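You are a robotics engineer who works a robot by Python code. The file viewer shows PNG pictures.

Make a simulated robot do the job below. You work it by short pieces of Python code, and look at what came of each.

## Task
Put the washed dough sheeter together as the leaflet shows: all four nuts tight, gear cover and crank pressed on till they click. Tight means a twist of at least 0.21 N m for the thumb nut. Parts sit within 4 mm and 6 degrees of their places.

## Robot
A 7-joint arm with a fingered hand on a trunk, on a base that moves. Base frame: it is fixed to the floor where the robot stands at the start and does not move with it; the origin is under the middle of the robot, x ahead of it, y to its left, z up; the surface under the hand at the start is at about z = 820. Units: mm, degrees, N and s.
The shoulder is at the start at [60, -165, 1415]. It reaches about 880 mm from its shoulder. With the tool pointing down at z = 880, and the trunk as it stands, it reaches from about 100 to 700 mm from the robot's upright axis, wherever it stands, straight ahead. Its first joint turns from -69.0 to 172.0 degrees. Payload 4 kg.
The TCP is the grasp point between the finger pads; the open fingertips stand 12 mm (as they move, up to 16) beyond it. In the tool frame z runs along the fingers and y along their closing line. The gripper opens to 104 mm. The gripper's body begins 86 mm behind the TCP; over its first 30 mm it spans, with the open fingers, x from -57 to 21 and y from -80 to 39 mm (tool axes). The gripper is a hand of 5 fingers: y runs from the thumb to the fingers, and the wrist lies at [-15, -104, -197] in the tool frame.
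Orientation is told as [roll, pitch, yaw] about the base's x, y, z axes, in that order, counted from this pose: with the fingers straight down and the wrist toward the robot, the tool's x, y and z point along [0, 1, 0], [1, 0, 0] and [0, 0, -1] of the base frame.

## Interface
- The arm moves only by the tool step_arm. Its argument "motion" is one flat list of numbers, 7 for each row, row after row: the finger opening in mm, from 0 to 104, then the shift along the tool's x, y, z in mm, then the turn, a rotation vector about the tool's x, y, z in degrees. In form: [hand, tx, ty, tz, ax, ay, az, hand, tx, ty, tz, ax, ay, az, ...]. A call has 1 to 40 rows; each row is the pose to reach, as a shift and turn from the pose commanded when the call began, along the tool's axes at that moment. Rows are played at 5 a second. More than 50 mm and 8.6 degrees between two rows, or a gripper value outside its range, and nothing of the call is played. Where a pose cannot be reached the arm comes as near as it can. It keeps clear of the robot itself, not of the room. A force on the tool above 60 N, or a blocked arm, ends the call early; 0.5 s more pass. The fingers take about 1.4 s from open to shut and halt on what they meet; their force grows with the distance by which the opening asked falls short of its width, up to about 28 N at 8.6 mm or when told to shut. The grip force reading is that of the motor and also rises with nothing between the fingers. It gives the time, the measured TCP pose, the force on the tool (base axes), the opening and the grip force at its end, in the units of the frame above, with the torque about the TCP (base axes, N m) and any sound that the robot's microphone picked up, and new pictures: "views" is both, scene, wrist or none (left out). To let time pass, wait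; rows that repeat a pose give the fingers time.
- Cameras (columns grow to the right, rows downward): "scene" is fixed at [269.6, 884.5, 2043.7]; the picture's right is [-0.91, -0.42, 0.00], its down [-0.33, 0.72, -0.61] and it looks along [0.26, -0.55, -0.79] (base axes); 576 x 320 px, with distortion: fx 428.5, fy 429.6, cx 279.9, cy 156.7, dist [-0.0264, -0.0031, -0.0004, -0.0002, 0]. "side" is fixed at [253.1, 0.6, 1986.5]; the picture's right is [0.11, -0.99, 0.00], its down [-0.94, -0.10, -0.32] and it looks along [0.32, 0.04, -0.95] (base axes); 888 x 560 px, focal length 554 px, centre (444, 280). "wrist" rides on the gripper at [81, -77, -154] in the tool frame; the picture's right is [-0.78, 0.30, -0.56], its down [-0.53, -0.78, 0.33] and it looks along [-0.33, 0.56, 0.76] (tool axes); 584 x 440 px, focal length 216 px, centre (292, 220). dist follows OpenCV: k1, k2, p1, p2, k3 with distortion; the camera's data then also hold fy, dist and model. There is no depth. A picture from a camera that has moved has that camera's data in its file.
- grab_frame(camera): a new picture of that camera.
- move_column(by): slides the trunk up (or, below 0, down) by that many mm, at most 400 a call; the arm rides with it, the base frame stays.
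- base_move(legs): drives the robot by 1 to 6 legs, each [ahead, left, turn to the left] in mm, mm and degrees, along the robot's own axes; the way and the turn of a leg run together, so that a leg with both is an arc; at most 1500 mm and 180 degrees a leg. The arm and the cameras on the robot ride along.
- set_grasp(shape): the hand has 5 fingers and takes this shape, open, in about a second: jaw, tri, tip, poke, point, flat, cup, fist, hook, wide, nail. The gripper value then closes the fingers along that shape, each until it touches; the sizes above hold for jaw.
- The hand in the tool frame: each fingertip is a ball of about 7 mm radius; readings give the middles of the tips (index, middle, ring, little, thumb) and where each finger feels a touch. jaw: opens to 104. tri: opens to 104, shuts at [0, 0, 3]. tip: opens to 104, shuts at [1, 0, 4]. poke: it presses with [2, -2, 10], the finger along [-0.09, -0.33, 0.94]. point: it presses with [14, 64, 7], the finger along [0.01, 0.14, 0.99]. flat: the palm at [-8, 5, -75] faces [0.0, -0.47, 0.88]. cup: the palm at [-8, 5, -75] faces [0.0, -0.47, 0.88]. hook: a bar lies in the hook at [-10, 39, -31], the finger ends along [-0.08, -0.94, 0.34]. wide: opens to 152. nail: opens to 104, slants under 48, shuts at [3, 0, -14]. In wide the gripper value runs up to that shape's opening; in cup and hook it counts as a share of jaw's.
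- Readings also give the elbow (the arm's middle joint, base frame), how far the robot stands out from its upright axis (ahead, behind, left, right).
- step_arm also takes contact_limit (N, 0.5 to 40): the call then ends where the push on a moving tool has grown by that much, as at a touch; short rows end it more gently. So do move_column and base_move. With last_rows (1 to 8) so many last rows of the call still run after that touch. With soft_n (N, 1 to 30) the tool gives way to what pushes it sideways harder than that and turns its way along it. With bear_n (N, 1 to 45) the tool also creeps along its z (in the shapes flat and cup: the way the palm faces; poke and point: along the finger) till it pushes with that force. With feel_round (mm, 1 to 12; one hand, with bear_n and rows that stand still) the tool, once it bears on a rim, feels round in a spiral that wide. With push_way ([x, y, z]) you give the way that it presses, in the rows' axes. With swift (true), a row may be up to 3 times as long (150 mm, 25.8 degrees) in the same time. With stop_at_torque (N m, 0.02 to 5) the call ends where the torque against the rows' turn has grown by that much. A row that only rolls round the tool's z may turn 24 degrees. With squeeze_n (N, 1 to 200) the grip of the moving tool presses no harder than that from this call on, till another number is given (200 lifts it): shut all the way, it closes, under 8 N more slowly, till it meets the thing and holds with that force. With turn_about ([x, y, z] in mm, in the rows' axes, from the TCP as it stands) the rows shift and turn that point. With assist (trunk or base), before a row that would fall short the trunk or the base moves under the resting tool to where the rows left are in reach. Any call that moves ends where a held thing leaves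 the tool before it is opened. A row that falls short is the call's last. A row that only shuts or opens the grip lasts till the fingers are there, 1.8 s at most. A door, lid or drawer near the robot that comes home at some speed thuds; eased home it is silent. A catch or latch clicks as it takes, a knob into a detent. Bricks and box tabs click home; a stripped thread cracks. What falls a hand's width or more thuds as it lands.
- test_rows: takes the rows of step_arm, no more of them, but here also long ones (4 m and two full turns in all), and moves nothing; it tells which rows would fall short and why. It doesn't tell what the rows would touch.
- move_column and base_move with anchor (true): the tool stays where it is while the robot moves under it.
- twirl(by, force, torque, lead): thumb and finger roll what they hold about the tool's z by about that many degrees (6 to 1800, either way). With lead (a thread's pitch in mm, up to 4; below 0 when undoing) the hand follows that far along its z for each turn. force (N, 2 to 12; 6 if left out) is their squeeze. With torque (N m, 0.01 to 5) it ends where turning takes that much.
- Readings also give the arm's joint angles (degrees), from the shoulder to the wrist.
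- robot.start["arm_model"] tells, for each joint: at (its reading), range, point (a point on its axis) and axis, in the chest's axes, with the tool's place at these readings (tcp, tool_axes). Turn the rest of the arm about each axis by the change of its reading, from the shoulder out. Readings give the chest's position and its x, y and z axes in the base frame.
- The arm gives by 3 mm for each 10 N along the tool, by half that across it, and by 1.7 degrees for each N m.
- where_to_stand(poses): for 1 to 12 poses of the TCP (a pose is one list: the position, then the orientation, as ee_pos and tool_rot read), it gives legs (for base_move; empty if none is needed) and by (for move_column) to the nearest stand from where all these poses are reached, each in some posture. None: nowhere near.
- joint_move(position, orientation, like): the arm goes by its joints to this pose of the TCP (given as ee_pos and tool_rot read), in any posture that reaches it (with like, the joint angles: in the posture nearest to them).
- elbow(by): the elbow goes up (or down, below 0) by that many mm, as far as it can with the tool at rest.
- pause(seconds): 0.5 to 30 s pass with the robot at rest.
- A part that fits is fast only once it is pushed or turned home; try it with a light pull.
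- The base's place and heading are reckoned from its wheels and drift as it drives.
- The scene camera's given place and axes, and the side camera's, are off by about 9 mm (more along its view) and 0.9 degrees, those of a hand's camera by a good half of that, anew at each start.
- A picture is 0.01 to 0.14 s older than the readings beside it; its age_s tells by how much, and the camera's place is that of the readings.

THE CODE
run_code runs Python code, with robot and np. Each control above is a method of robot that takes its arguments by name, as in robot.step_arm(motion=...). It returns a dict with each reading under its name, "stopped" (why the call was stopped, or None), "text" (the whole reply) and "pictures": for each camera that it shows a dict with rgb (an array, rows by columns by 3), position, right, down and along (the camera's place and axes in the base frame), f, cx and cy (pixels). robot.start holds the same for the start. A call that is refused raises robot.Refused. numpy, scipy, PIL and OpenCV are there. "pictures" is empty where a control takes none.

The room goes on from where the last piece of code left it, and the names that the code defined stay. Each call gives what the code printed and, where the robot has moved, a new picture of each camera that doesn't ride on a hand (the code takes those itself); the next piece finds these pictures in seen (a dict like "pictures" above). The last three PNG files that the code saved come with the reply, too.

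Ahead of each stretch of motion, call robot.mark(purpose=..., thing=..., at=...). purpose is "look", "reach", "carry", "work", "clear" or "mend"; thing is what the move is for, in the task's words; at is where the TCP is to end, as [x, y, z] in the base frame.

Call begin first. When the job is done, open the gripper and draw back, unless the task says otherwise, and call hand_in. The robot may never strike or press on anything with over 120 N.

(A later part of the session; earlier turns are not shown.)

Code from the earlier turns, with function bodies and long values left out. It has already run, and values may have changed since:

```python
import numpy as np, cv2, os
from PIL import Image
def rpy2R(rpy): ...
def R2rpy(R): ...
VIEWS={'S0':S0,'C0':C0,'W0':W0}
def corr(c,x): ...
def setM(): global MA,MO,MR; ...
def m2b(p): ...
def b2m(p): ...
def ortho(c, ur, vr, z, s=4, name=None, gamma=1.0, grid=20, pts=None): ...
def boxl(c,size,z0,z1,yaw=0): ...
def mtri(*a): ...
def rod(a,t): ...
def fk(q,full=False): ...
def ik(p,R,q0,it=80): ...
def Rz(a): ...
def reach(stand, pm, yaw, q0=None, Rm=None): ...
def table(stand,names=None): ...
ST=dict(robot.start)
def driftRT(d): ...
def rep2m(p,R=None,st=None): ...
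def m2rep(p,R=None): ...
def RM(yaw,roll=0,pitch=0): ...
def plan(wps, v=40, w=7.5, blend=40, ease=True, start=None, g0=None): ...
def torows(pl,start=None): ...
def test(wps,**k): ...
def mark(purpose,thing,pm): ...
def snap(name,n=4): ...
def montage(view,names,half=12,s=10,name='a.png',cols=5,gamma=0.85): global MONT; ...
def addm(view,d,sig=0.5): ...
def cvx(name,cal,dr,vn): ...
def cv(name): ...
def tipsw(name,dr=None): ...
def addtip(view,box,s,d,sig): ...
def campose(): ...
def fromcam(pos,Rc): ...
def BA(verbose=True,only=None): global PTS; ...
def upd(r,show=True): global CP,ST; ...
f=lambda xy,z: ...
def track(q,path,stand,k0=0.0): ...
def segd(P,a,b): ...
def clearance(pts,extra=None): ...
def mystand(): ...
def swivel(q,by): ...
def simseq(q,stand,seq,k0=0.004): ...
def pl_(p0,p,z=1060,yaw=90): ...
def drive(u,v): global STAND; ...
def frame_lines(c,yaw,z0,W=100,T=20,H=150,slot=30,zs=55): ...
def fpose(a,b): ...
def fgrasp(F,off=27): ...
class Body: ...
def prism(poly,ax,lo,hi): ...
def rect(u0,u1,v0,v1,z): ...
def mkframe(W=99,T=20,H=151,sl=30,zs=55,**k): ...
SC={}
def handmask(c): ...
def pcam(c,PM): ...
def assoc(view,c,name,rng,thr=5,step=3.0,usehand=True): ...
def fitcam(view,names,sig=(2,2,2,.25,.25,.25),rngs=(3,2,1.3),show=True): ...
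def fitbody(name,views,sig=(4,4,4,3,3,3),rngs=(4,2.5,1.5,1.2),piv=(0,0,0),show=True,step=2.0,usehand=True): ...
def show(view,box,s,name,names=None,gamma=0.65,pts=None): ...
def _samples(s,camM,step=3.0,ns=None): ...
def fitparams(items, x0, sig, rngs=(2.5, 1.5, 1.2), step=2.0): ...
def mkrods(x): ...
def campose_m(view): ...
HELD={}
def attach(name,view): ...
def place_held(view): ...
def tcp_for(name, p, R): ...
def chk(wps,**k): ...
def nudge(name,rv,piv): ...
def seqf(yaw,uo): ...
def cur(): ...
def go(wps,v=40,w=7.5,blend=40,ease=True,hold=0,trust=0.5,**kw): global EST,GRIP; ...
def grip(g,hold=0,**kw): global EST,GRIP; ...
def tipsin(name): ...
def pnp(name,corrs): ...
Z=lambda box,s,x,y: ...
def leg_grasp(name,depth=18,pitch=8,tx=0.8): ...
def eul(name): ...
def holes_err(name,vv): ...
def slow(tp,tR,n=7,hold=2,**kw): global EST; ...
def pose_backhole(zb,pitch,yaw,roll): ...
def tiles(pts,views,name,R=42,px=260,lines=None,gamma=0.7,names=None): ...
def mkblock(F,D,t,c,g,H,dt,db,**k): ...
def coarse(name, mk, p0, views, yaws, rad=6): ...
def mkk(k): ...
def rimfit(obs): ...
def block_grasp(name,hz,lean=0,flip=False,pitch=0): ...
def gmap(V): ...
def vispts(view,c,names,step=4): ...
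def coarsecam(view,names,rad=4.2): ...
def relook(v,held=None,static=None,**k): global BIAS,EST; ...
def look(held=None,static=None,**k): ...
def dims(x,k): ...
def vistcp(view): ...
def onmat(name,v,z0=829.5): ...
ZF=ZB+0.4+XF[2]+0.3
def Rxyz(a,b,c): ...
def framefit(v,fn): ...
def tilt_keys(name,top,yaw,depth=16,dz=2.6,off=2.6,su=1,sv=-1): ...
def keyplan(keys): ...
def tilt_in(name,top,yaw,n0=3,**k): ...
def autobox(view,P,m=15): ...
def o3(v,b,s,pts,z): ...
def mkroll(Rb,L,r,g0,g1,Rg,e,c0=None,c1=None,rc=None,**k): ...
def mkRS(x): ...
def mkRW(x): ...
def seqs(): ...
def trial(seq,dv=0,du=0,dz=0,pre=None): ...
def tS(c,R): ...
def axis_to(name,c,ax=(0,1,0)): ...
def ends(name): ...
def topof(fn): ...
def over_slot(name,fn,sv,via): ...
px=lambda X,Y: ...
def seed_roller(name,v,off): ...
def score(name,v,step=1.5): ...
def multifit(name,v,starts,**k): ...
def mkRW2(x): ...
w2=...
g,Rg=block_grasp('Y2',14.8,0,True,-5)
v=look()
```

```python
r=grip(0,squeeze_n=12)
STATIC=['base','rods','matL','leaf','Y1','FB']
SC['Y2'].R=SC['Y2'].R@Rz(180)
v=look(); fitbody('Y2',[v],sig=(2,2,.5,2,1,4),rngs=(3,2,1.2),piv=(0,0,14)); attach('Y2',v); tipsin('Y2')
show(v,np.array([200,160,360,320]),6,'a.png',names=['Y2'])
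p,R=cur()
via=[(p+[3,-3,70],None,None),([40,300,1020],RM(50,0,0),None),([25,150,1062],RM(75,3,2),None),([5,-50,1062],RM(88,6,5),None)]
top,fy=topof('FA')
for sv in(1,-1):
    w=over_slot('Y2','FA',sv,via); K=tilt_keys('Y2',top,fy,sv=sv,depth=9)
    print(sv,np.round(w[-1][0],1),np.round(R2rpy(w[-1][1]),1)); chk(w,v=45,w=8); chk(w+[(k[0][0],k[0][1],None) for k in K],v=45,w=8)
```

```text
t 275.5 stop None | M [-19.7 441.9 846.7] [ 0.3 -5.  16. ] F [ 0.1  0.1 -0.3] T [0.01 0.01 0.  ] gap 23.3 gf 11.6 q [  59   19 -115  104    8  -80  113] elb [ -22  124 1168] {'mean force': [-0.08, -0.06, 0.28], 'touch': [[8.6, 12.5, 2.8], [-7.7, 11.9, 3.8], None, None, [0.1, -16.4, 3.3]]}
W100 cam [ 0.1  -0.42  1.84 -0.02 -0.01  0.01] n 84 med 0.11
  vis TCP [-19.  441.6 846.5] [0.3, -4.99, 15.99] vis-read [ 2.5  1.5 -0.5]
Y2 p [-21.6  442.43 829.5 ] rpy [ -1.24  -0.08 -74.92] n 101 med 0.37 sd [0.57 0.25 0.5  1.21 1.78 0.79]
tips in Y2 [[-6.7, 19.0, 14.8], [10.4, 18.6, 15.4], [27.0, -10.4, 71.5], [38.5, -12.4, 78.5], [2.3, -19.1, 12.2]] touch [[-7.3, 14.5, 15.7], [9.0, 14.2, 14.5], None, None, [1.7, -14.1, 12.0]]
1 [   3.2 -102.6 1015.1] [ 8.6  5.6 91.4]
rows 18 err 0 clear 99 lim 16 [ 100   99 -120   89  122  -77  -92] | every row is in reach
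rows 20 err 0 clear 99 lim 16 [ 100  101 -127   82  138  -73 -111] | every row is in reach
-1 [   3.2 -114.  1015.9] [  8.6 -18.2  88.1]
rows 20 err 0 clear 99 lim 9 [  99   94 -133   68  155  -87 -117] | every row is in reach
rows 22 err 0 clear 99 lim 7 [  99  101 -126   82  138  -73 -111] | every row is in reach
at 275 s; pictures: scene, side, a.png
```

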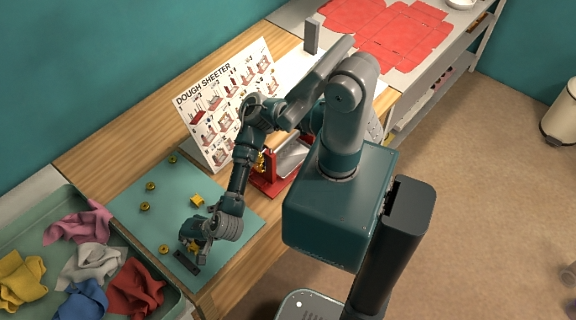

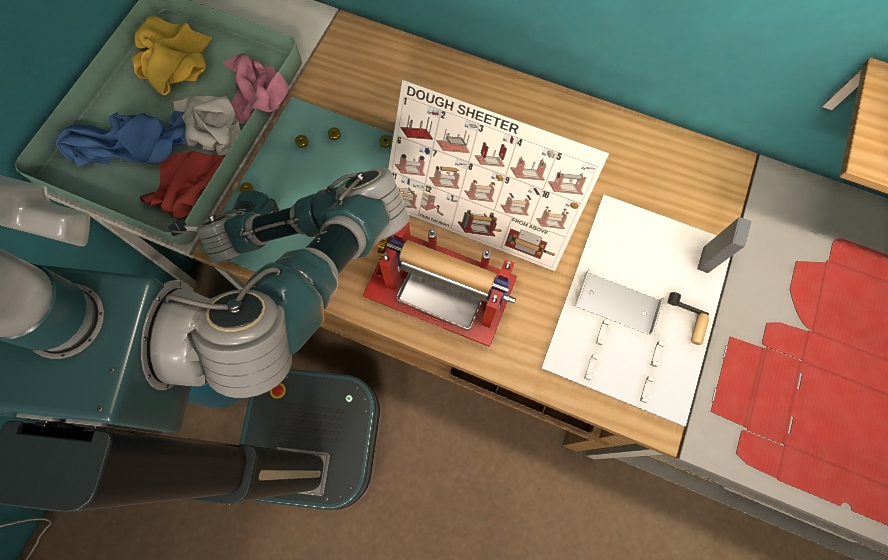

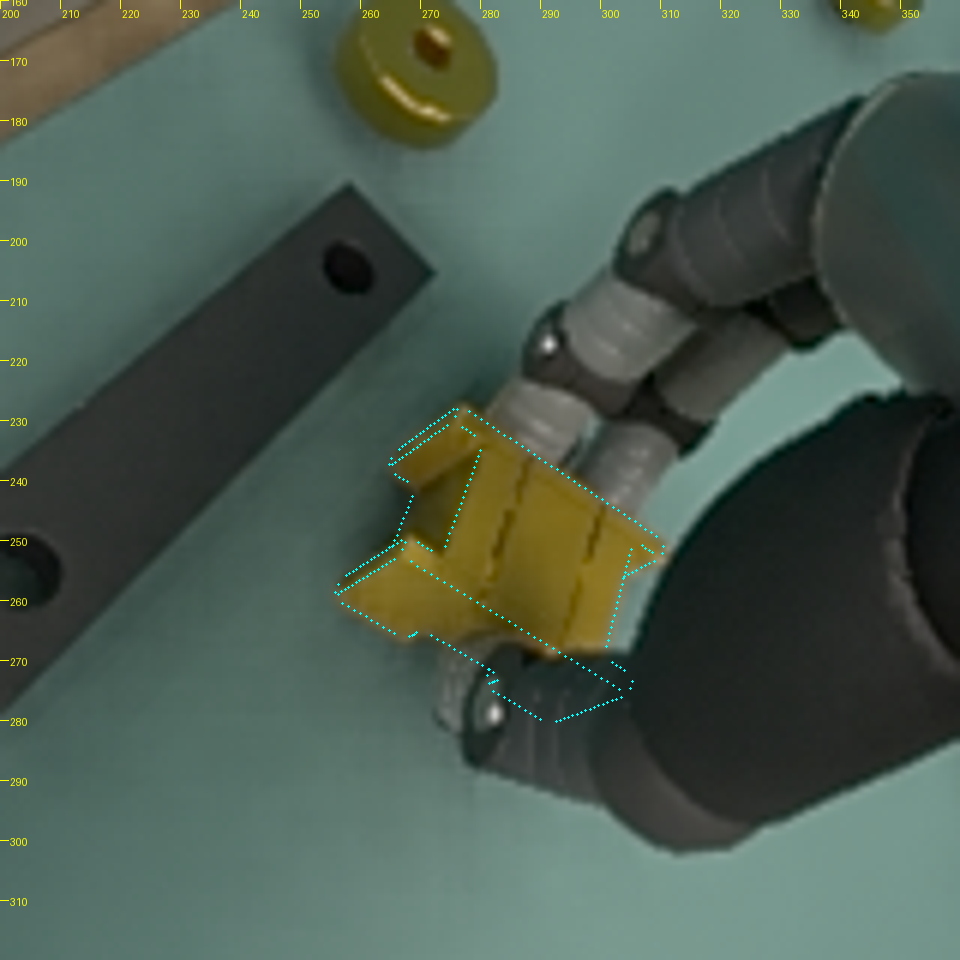

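```python
SC['Y2'].R=Rxyz(0,0,0)@Rz(-74.5); attach('Y2',v)
mark('carry','first yellow block',[0,-110,994])
via=[(p+[3,-3,70],None,None),([40,300,1020],RM(50,0,-3),None),([25,150,1058],RM(75,3,-6),None),([5,-60,1058],RM(87,7,-14),None)]
top,fy=topof('FA'); (pk,Rk),_=tilt_keys('Y2',top,fy,sv=-1)[0]
w=via+[(pk+[1,2,34],Rk,None),(pk+[0,0,6],Rk,None)]
chk(w,v=45,w=8)
r=go(w,v=45,w=8,hold=2)
STM=['base','rods','leaf','FA','FB','matL','RS','RW']
v=look('Y2',static=STM,sig=(1,1,1,1.5,1.5,1.5),rngs=(2.5,1.5,1.2),piv=(0,0,14)); tipsin('Y2')
top,fy=framefit(v,'FA')
show(v,np.array([210,190,350,320]),8,'a.png',names=['Y2','FA','rods'])
```

```text
rows 18 err 0 clear 99 lim 12 [ 103   95 -135   69  152  -86 -115] | every row is in reach
t 280.3 stop None | M [  -1.8 -115.4 1019.8] [  8.2 -16.8  87.7] F [-0.8 -0.1 -0.1] T [ 0.   -0.01  0.02] gap 20.9 gf 12.1 q [ 106   99 -132   73  147  -86 -111] elb [-250 -199 1317] {'mean force': [0.08, 0.06, -0.21], 'touch': [[9.0, 10.5, 2.9], [-9.2, 11.1, 5.0], None, None, [0.3, -16.0, 2.9]]}
W101 cam [-0.56 -0.18  0.92  0.07 -0.17 -0.13] n 754 med 0.29
  vis TCP [  -4.6 -115.  1020.2] [8.23, -16.86, 87.67] vis-read [-0.6  2.  -0.1]
Y2 p [  -7.76 -114.36 1003.08] rpy [10.93  7.58 -3.19] n 98 med 0.16 sd [0.4  0.94 0.97 1.11 0.86 0.7 ]
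tips in Y2 [[-8.4, 18.6, 14.6], [9.2, 18.3, 15.2], [27.3, -6.4, 81.8], [39.1, -8.6, 87.0], [0.7, -17.1, 11.6]] touch [[-8.7, 13.1, 15.4], [9.4, 14.9, 13.1], None, None, [1.3, -12.8, 12.7]]
FA p [   0.11 -110.6   835.71] rpy [-0.05  0.13  0.04] n 173 med 0.16 sd [0.23 0.29 0.2  0.17 0.1  0.39]
at 280 s; pictures: scene, side, a.png
```

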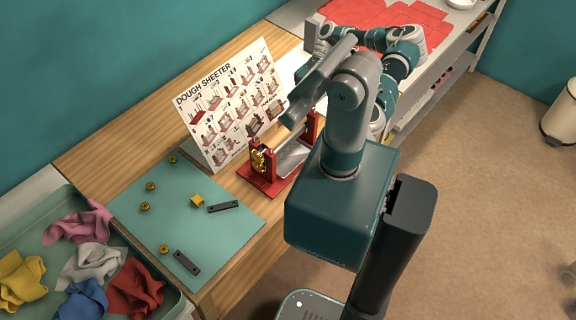

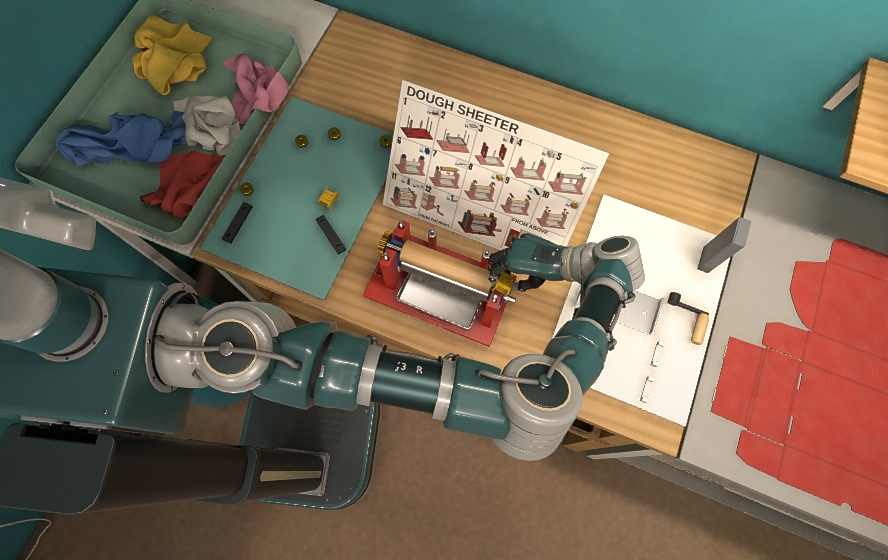

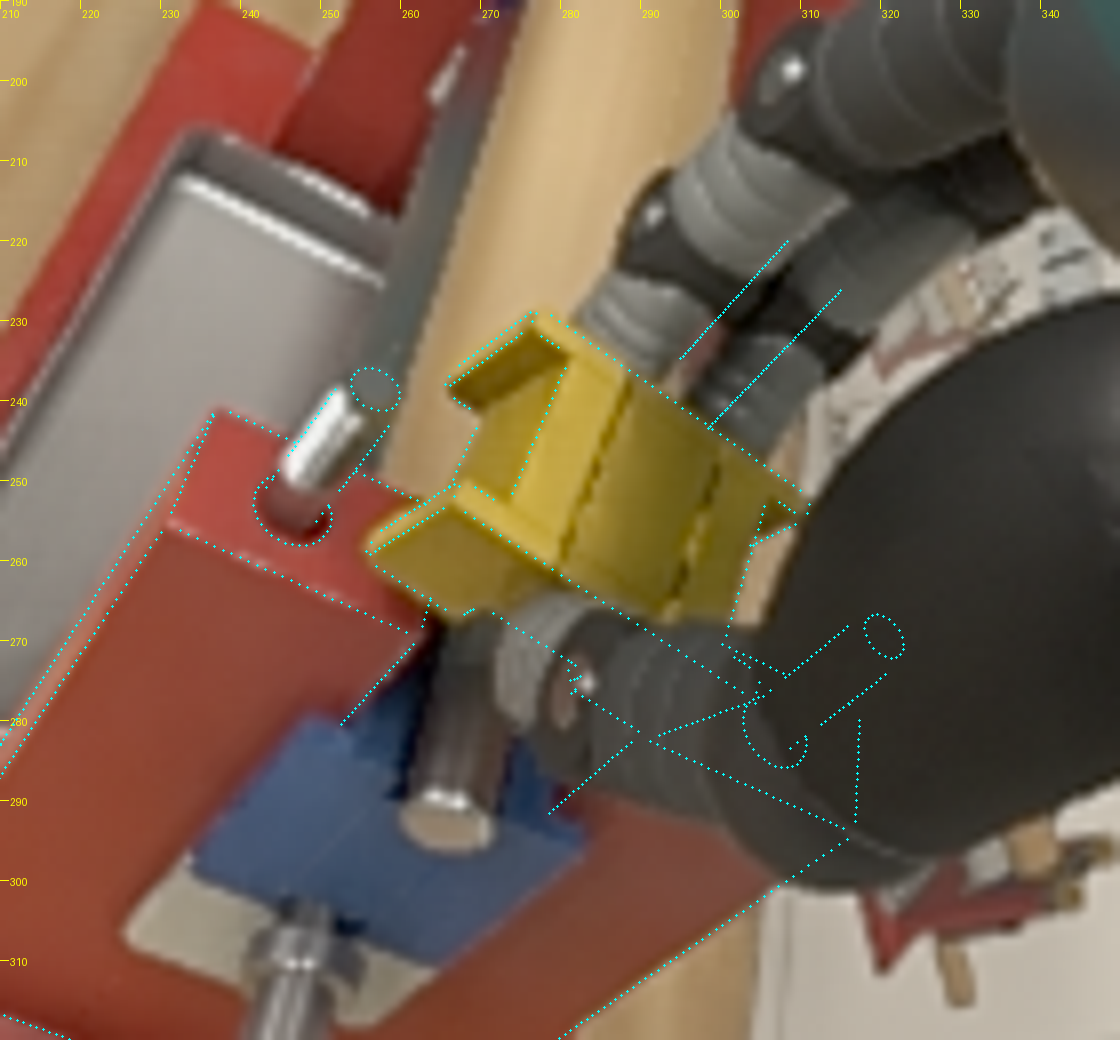

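```python
def tilt_keys(name,top,yaw,depth=16,dz=2.8,off=2.6,su=1,sv=-1,yb=2.2):
    Pc=np.array([15*su,10.65*sv,-0.6]); Y=Rz(yaw); C=np.array([top[0],top[1],ZF+0.3])+Y@[15.75*su,9.85*sv,0]
    def Rr(a,b,c): return Y@Rz(-sv*su*c)@Rxyz(-a*sv,b*su,0)
    def at(d,R): return tcp_for(name,C+Y@(np.array(d)*[su,-sv,1])-R@Pc,R)
    return [(at((-off,-off,3),Rr(12,8,yb)),3),(at((-off,-off,-dz),Rr(12,8,yb)),2),(at((0.4,0.5,-dz-.2),Rr(12,8,yb)),2),(at((0.4,0.4,-dz),Rr(12,0,yb*.8)),2),(at((0.0,0.9,-dz),Rr(9,0,0)),1),(at((-0.2,0.3,-dz-.4),Y),2),(at((-0.75,-0.7,-depth),Y),2)]
r=tilt_in('Y2',top,fy,n0=2,sv=-1,depth=10)
v=look('Y2',static=STM,sig=(1,1,1.5,2,3,2),rngs=(2.5,1.5,1.2),piv=(0,0,14)); tipsin('Y2')
show(v,np.array([210,190,350,320]),8,'a.png',names=['Y2','FA','rods'])
```

```text
t 283.6 stop None | M [   2.2 -106.8  993.4] [ 0.9 -5.6 93.1] F [ 0.  -1.9  0. ] T [-0.03 -0.02 -0.02] gap 21.1 gf 11.8 q [  90  100 -118   84  138  -72 -112] elb [-257 -204 1335] {'touch': [[9.5, 10.2, 2.5], [-8.4, 10.5, 2.6], None, None, [0.6, -18.0, 3.5]]}
W102 cam [-0.94  0.91  1.35 -0.02 -0.19 -0.09] n 754 med 0.3
  vis TCP [   1.8 -106.9  992.5] [0.81, -5.72, 93.03] vis-read [ 0.   1.7 -1.1]
Y2 p [   0.98 -110.35  975.35] rpy [ 1.19 -1.52  0.1 ] n 87 med 0.2 sd [0.48 0.76 1.06 1.48 1.34 0.7 ]
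tips in Y2 [[-8.8, 19.7, 15.6], [8.4, 18.6, 14.4], [29.3, -4.2, 81.2], [41.2, -6.4, 86.2], [1.2, -16.8, 12.7]] touch [[-8.9, 13.7, 15.8], [9.0, 14.9, 15.0], None, None, [1.3, -13.9, 12.2]]
at 284 s; pictures: scene, side, a.png
```

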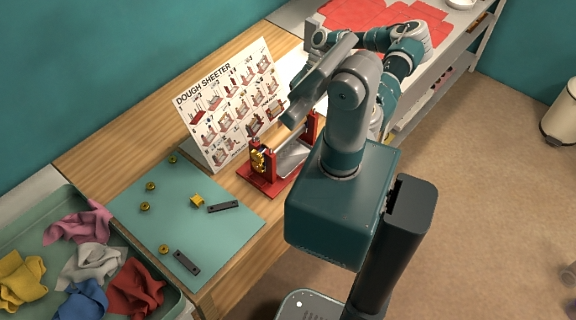

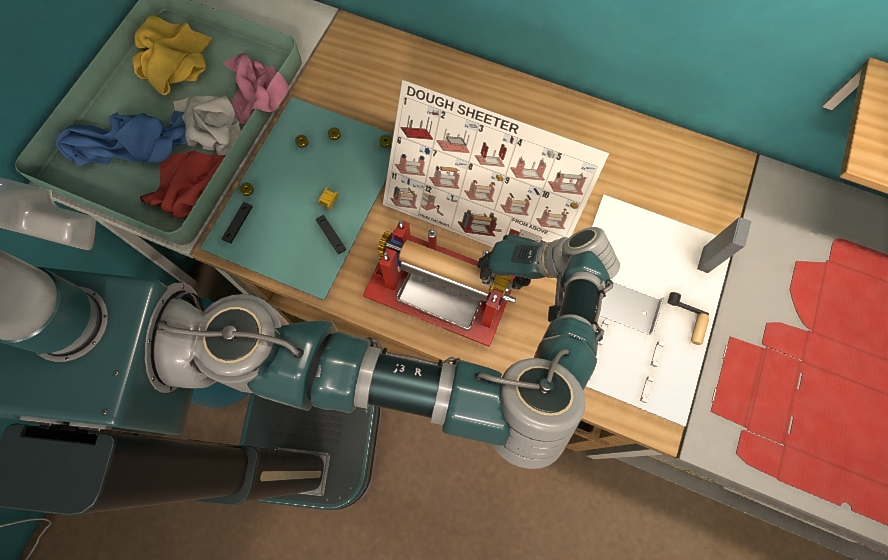

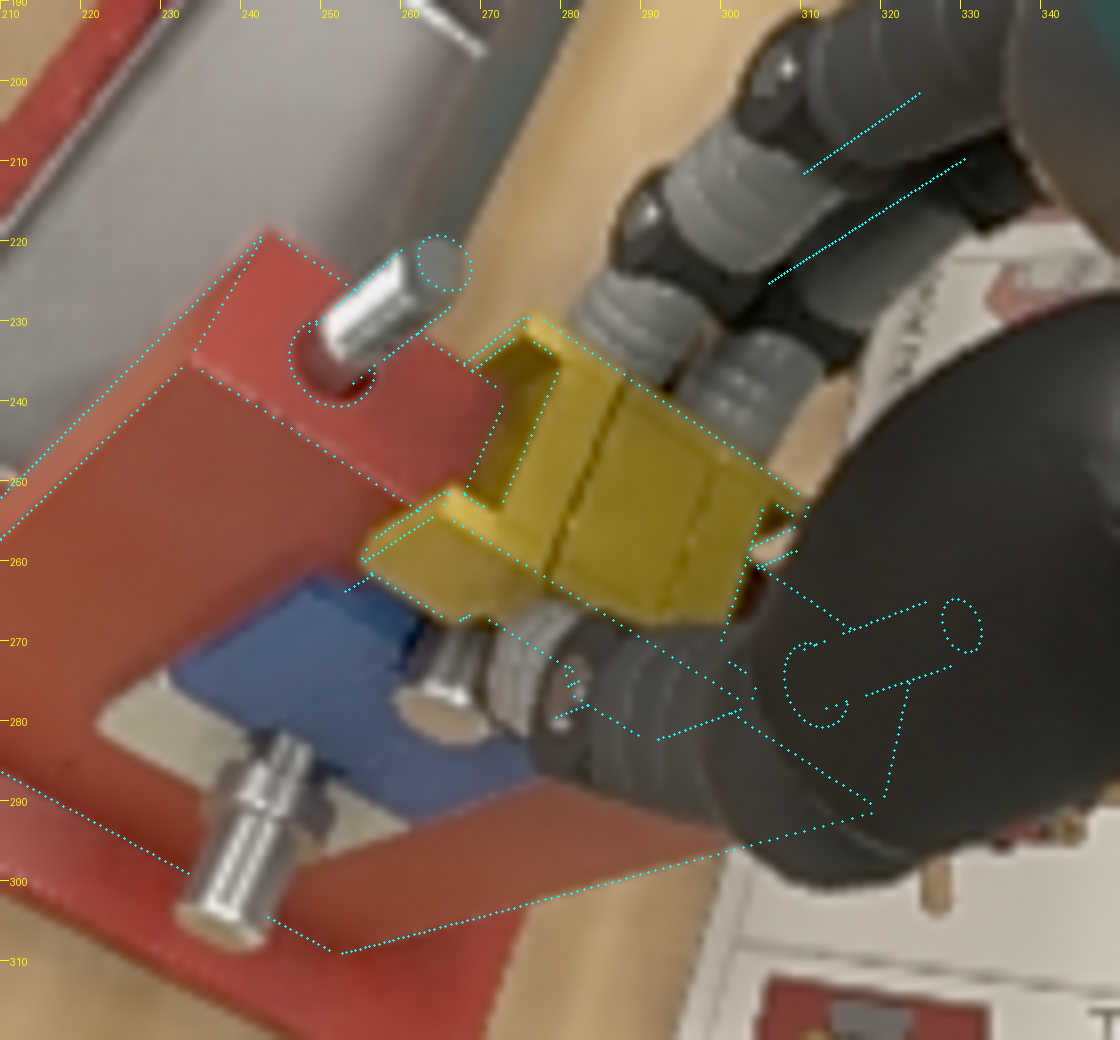

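```python
mark('clear','first yellow block',[0,-107,1045])
r=grip(42); HELD.clear(); SC['Y2'].p=np.array([0.3,-110.4,963.]); SC['Y2'].R=np.eye(3)
v=look(static=STM); fitbody('Y2',[v],sig=(.5,.5,3,1,1,1),rngs=(3,2,1.2))
show(v,np.array([210,190,350,320]),8,'a.png',names=['Y2','FA','U1'])
g,Rg=block_grasp('Y1',14.8,0,False,-4); p,R=cur()
w2=[([p[0],p[1],1025],None,None),([8,-60,1048],None,None),([35,150,1048],RM(88,0,-4),None),(g+[-12,-30,130],Rg,46),(g+[0,0,42],Rg,46)]
chk(w2,v=45); chk(w2+[(g,None,None)],v=45)
```

```text
t 285.1 stop None | M [   2.  -106.4  992.8] [ 0.9 -5.7 93.1] F [ 0.3  0.1 -0.1] T [0.02 0.04 0.02] gap 41.7 gf 0.0 q [  90  100 -118   84  138  -72 -112] elb [-257 -202 1335] {'mean force': [-0.22, -0.53, 0.19]}
W103 cam [-0.56  0.34  1.35  0.06 -0.12 -0.07] n 760 med 0.31
  vis TCP [   1.8 -106.2  992.8] [0.86, -5.68, 93.02] vis-read [-0.   1.9 -0.8]
Y2 p [   0.39 -110.88  964.34] rpy [-0.07  0.05 -0.02] n 98 med 0.14 sd [0.46 0.75 1.04 0.8  0.75 0.6 ]
rows 15 err 0 clear 73 lim 26 [  68   47 -105   90  108  -24  -48] | every row is in reach
rows 15 err 0 clear 41 lim 26 [  61   44 -102   83  111  -23  -56] | every row is in reach
at 285 s; pictures: scene, side, a.png
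```

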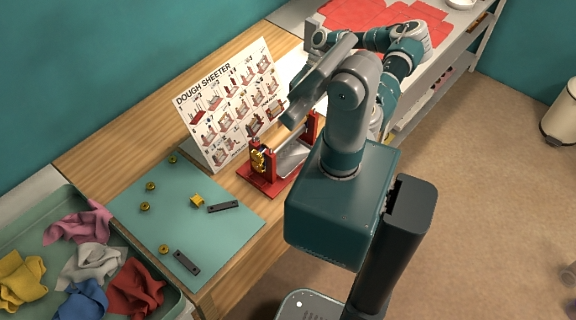

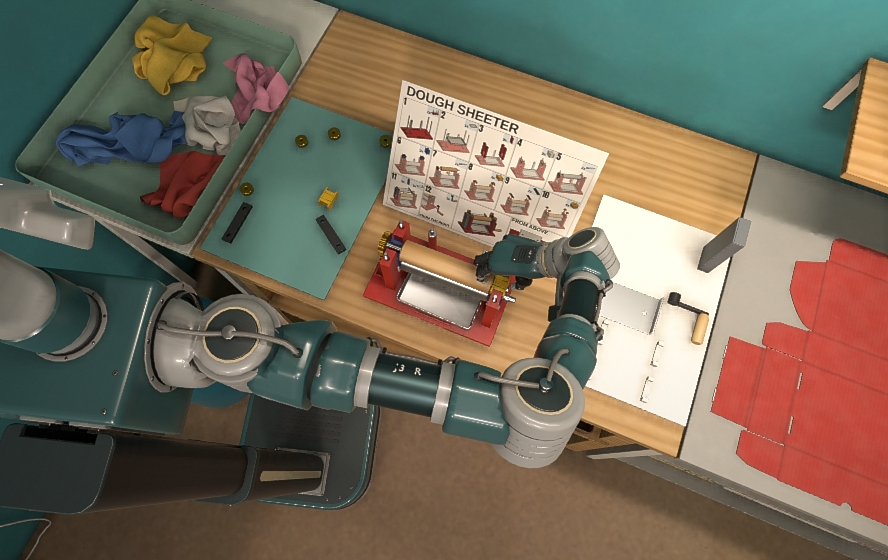

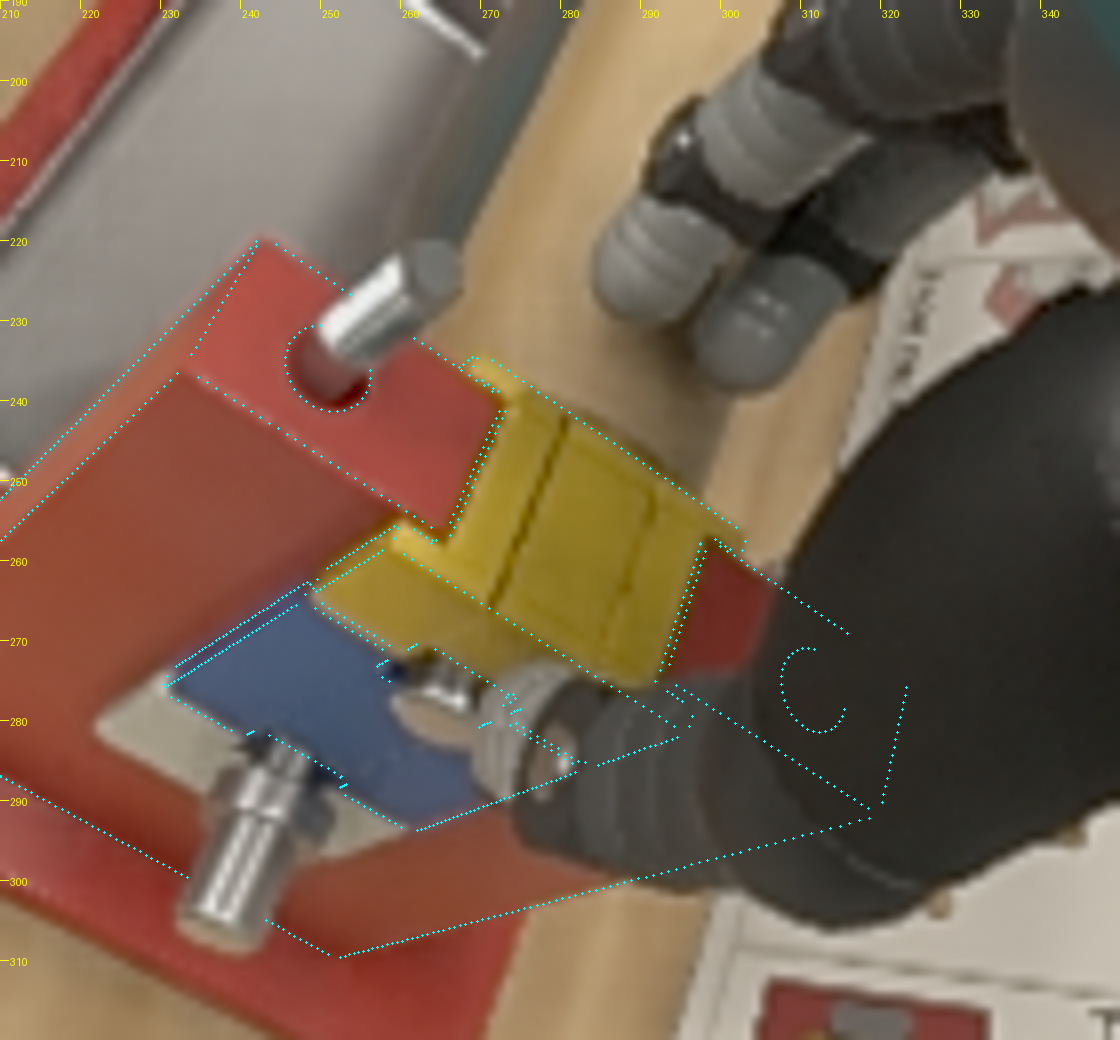

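```python
r=go([([p[0],p[1],1030],None,None)],v=40)
mark('reach','second yellow block',g)
r=go(w2[1:],v=45,hold=2)
v=look(); fitbody('Y1',[v],sig=(2,2,.2,.2,.2,3),rngs=(2,1.5,1.2))
show(v,np.array([120,100,420,400]),3.6,'a.png',names=['Y1','matL'])
```

```text
t 286.0 stop None | M [   1.7 -106.1 1027.5] [ 0.8 -5.6 93. ] F [-0.1  0.7  0.3] T [ 0.01 -0.01 -0.01] gap 41.8 gf 0.1 q [  90  103 -112   87  135  -77 -107] elb [-274 -205 1335] {}
t 290.4 stop None | M [ 94.7 328.7 890. ] [ 0.3 -3.9 86.6] F [-0.1  1.4 -0.7] T [0.   0.   0.01] gap 43.6 gf 0.1 q [  72   46 -111   90  112  -22  -50] elb [ -22  -27 1259] {'mean force': [0.0, 0.15, 0.11]}
W104 cam [ 1.11 -0.18  0.8  -0.03  0.07  0.  ] n 168 med 0.15
  vis TCP [ 95.5 328.9 890.3] [0.34, -3.88, 86.62] vis-read [ 0.9  2.1 -0.5]
Y1 p [ 93.02 327.7  829.51] rpy [-0.01 -0.03 -3.67] n 137 med 0.15 sd [0.21 0.2  0.2  0.2  0.22 0.59]
at 290 s; pictures: scene, side, a.png
```

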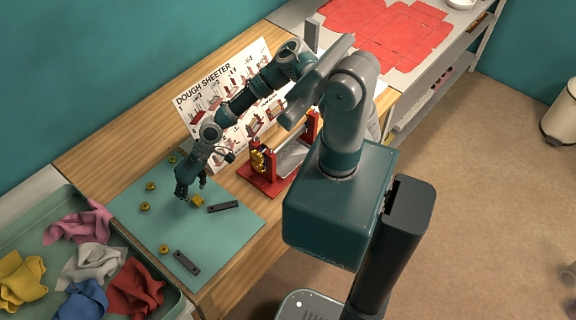

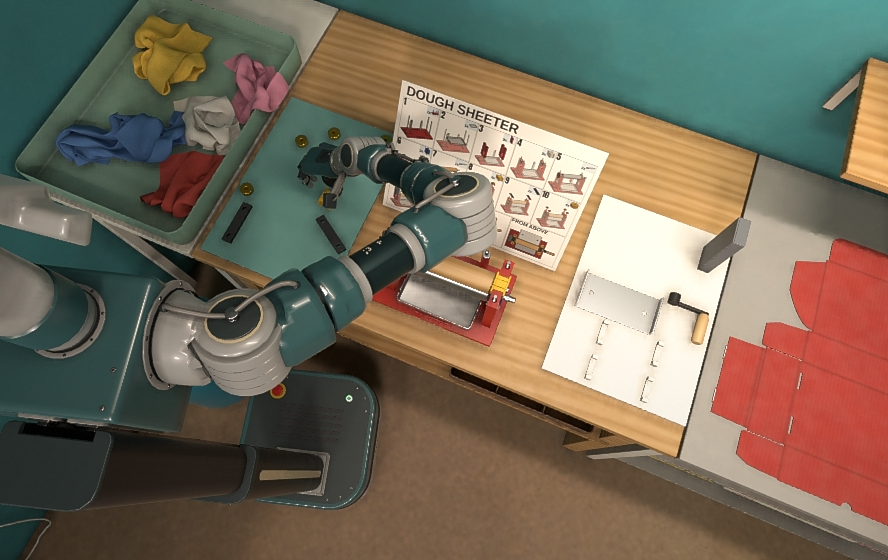

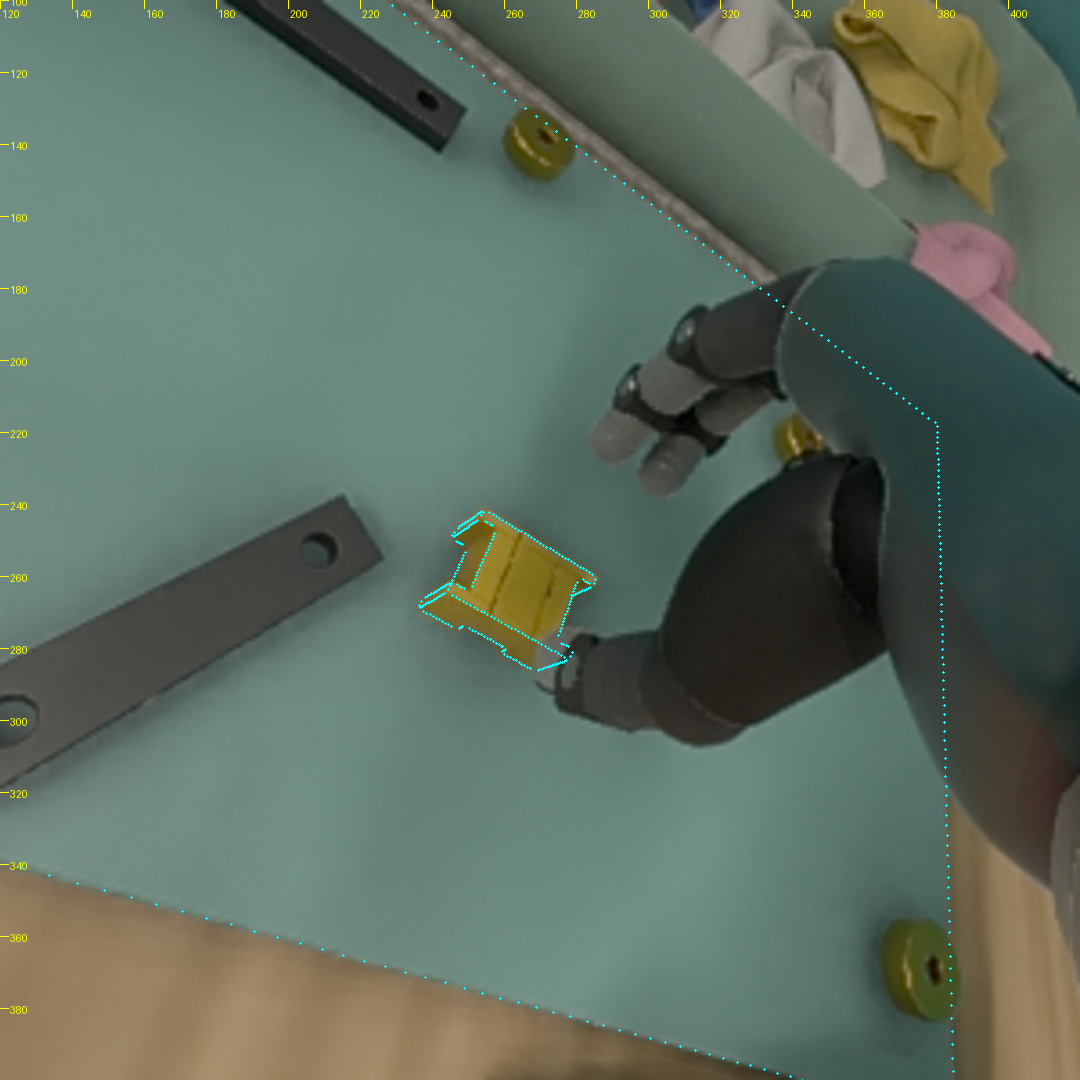

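```python
g,Rg=block_grasp('Y1',15.5,0,False,-3)
r=go([(g+[0,0,22],Rg,None),(g,Rg,None)],v=22,blend=10,hold=1)
v=look(); tipsin('Y1'); d=cur()[0]-g; print(d)
if abs(d[2])<1.6 and np.linalg.norm(d)<3.5:
    r=grip(0,squeeze_n=12)
    STATIC=['base','rods','matL','leaf','FB']
    v=look(); fitbody('Y1',[v],sig=(2,2,.3,.7,.5,3),rngs=(3,2,1.2),piv=(0,0,14)); attach('Y1',v); tipsin('Y1')
    p,R=cur(); top,fy=topof('FB'); K=tilt_keys('Y1',top,fy,sv=-1,depth=8); (pk,Rk),_=K[0]
    w=[(p+[0,0,70],None,None),([55,230,1025],RM(88,4,-9),None),(pk+[3,14,38],Rk,None),(pk+[0,0,6],Rk,None)]
    chk(w,v=45,w=8); chk(w+[(k[0][0],k[0][1],None) for k in K],v=45,w=8)
show(v,np.array([200,160,360,320]),6,'a.png',names=['Y1'])
```

```text
t 291.6 stop None | M [ 93.4 327.  846.8] [-0.1 -2.7 86.2] F [ 0.2 -0.6 -0.4] T [ 0.02 -0.03  0.02] gap 43.6 gf 0.0 q [  66   44 -109   85  112  -20  -53] elb [ -24  -14 1232] {}
W105 cam [ 1.12 -0.61  0.15 -0.03  0.13 -0.09] n 162 med 0.18
  vis TCP [ 93.2 326.6 847.6] [0.02, -2.75, 86.2] vis-read [0.3 1.6 0.2]
tips in Y1 [[-8.6, 29.0, 16.0], [9.6, 29.3, 15.7], [25.7, -10.4, 72.4], [36.3, -12.3, 80.1], [0.8, -31.5, 13.0]] touch []
[-0.20166265 -1.90534084 -0.74064692]
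t 293.2 stop None | M [ 93.2 326.9 847.5] [-0.1 -2.7 86.2] F [-0.3  0.1 -0.1] T [-0.01 -0.    0.03] gap 22.4 gf 11.8 q [  66   44 -109   85  112  -20  -53] elb [ -24  -14 1232] {'mean force': [-0.18, 0.19, 0.24], 'touch': [[8.7, 12.8, 4.0], [-8.6, 12.2, 2.6], None, None, [0.0, -14.8, 3.2]]}
W106 cam [-1.4  -1.3   0.73  0.1   0.06  0.07] n 73 med 0.12
  vis TCP [ 91.5 326.7 846.3] [-0.19, -2.64, 86.22] vis-read [-1.4  1.6 -1.3]
Y1 p [ 90.83 325.3  829.51] rpy [-0.05 -0.48 -4.99] n 92 med 0.14 sd [0.24 0.31 0.29 0.63 1.15 0.62]
tips in Y1 [[-8.7, 18.1, 13.8], [9.5, 18.4, 13.4], [26.2, -7.7, 76.8], [37.4, -9.2, 81.5], [1.7, -18.3, 13.4]] touch [[-8.3, 14.2, 13.5], [9.0, 13.9, 14.7], None, None, [0.9, -13.2, 12.9]]
rows 11 err 0 clear 59 lim 20 [ 66  89 -96 104 144 -55 -92] | every row is in reach
rows 14 err 0 clear 59 lim 20 [ 65  90 -94 114 121 -43 -75] | every row is in reach
at 293 s; pictures: scene, side, a.png
```

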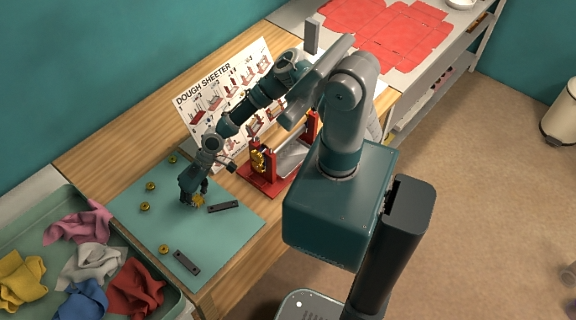

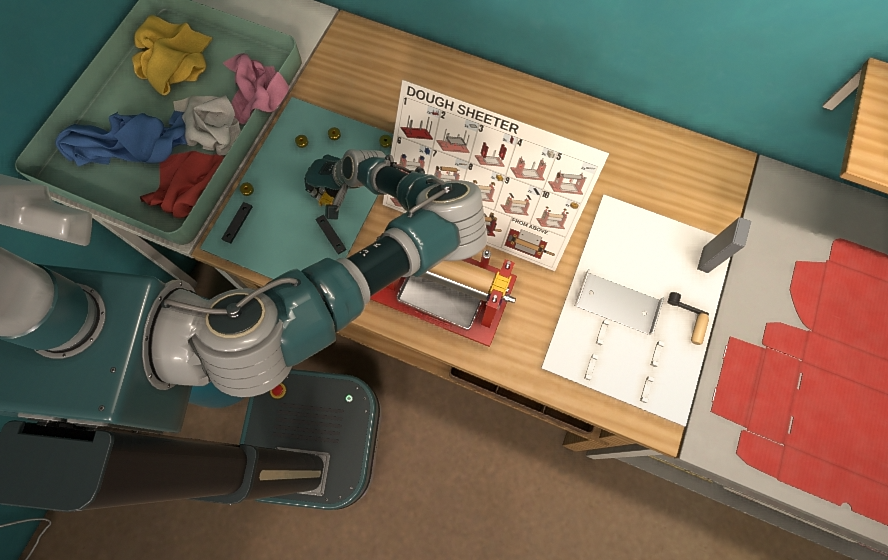

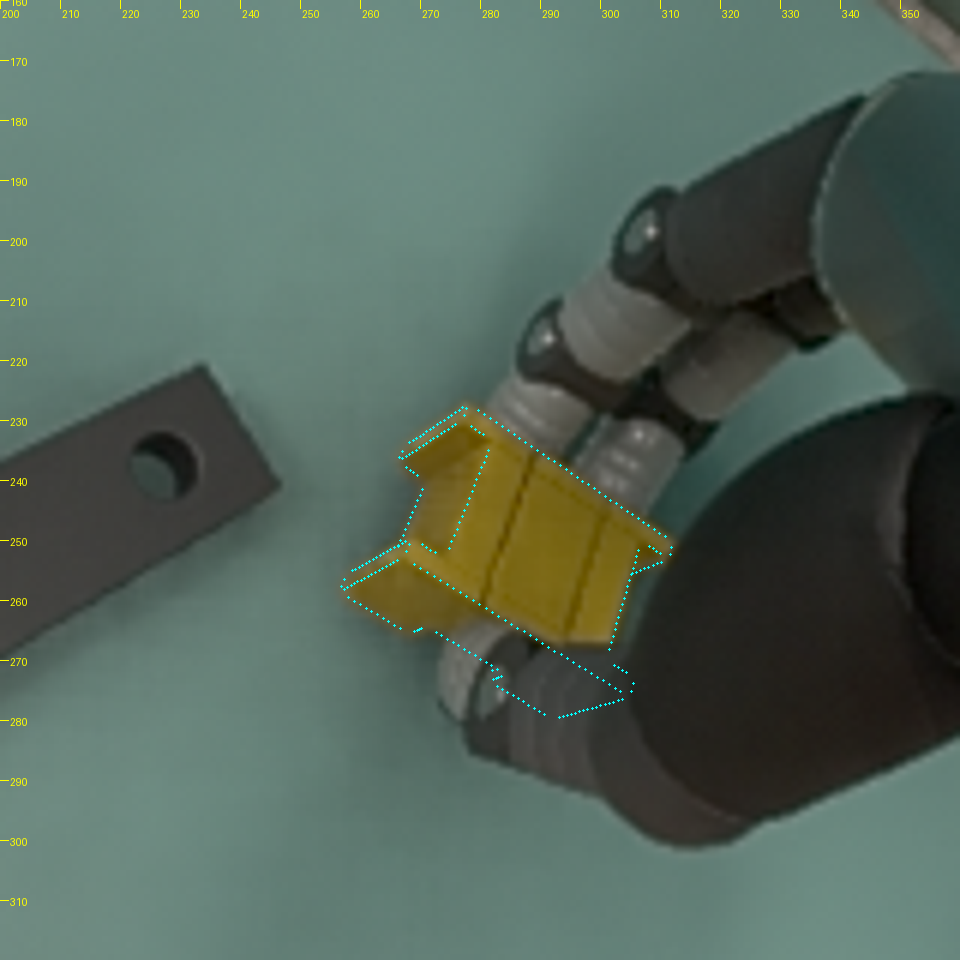

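```python
mark('carry','second yellow block',[0,110,995])
r=go(w,v=45,w=8,hold=2)
STM=['base','rods','leaf','FA','FB','matL','RS','RW']
v=look('Y1',static=STM,sig=(1,1,1.5,1.5,1.5,1.5),rngs=(2.5,1.5,1.2),piv=(0,0,14)); tipsin('Y1')
top,fy=framefit(v,'FB')
show(v,np.array([210,190,350,320]),8,'a.png',names=['Y1','FB','rods'])
```

```text
t 296.0 stop None | M [   0.3  105.7 1015.2] [  8.4 -15.2  91.9] F [ 0.   0.  -0.8] T [ 0.01 -0.01 -0.03] gap 22.3 gf 12.2 q [  71   89 -100  105  144  -54  -91] elb [-193 -187 1331] {'mean force': [-0.47, -0.26, 0.05], 'touch': [[9.4, 11.7, 4.0], [-8.5, 11.8, 4.3], None, None, [0.0, -15.4, 3.3]]}
W107 cam [-1.11 -0.97  1.65  0.25 -0.16 -0.1 ] n 404 med 0.26
  vis TCP [   0.8  106.4 1015.3] [8.27, -15.12, 91.73] vis-read [-0.2  2.4 -0.7]
Y1 p [ -2.47 107.84 998.9 ] rpy [11.72  7.82  4.01] n 99 med 0.22 sd [0.3  0.84 0.92 1.2  0.89 0.67]
tips in Y1 [[-8.1, 18.7, 14.0], [10.1, 18.6, 13.6], [25.9, -6.3, 82.4], [38.5, -9.2, 86.1], [1.5, -17.9, 13.0]] touch [[-8.5, 13.7, 13.4], [9.4, 13.8, 13.1], None, None, [0.8, -13.4, 12.4]]
FB p [  0.01 109.08 835.71] rpy [-0.   -0.09  0.45] n 152 med 0.2 sd [0.29 0.48 0.2  0.2  0.15 0.52]
at 296 s; pictures: scene, side, a.png
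```

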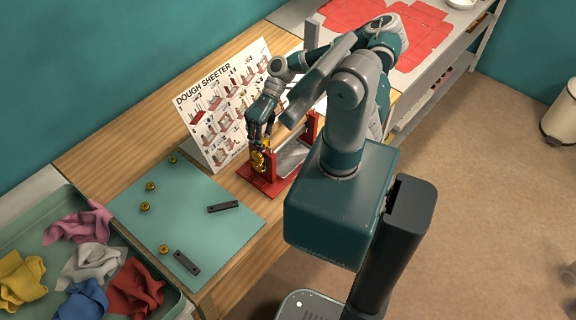

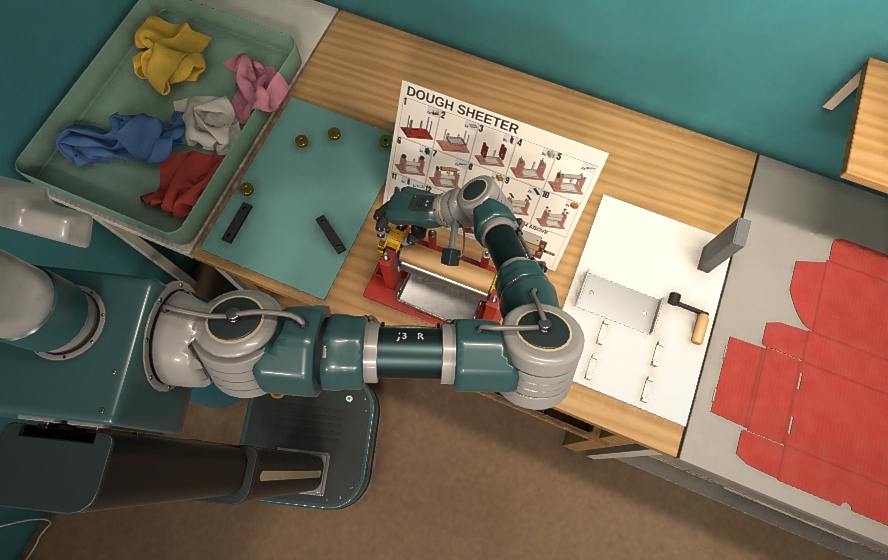

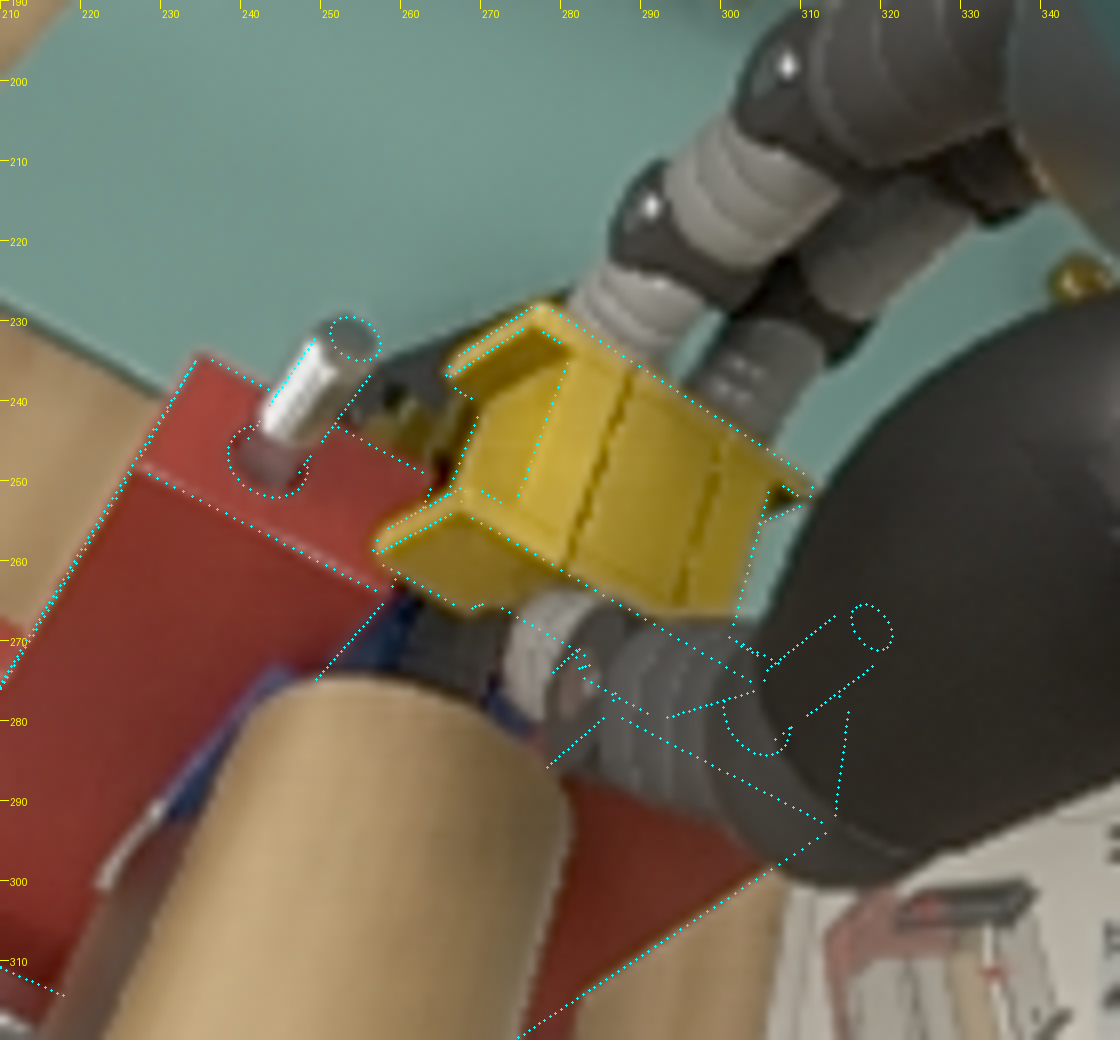

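```python
top[1]+=0.3
r=tilt_in('Y1',top,fy,n0=1,sv=-1,depth=7.5)
v=look('Y1',static=STM,sig=(1,1,1.5,2,3,2),rngs=(2.5,1.5,1.2),piv=(0,0,14)); tipsin('Y1')
show(v,np.array([210,190,350,320]),8,'a.png',names=['Y1','FB','rods'])
```

```text
t 298.9 stop None | M [  1.2 109.7 995.2] [ 0.1 -3.4 90.7] F [-0.3  1.6  2.9] T [-0.02  0.    0.02] gap 21.7 gf 11.4 q [ 68  90 -98 115 121 -42 -74] elb [-201 -189 1336] {'touch': [[9.1, 11.7, 4.1], [-9.3, 12.8, 4.5], None, None, [0.8, -17.2, 5.5]]}
W108 cam [-0.52 -1.98  0.32  0.2  -0.03  0.23] n 355 med 0.19
  vis TCP [  1.2 109.9 995.4] [-0.06, -3.23, 90.72] vis-read [-0.4  2.3 -0.6]
Y1 p [ -0.09 107.92 978.98] rpy [-0.04 -0.06  0.29] n 86 med 0.19 sd [0.47 0.62 1.   1.17 1.12 0.59]
tips in Y1 [[-7.9, 18.8, 13.6], [10.3, 18.8, 13.3], [26.2, -5.5, 82.2], [38.9, -8.2, 86.0], [2.1, -17.7, 12.8]] touch [[-7.9, 13.8, 13.0], [10.5, 15.1, 12.7], None, None, [0.6, -14.9, 10.0]]
at 299 s; pictures: scene, side, a.png
```

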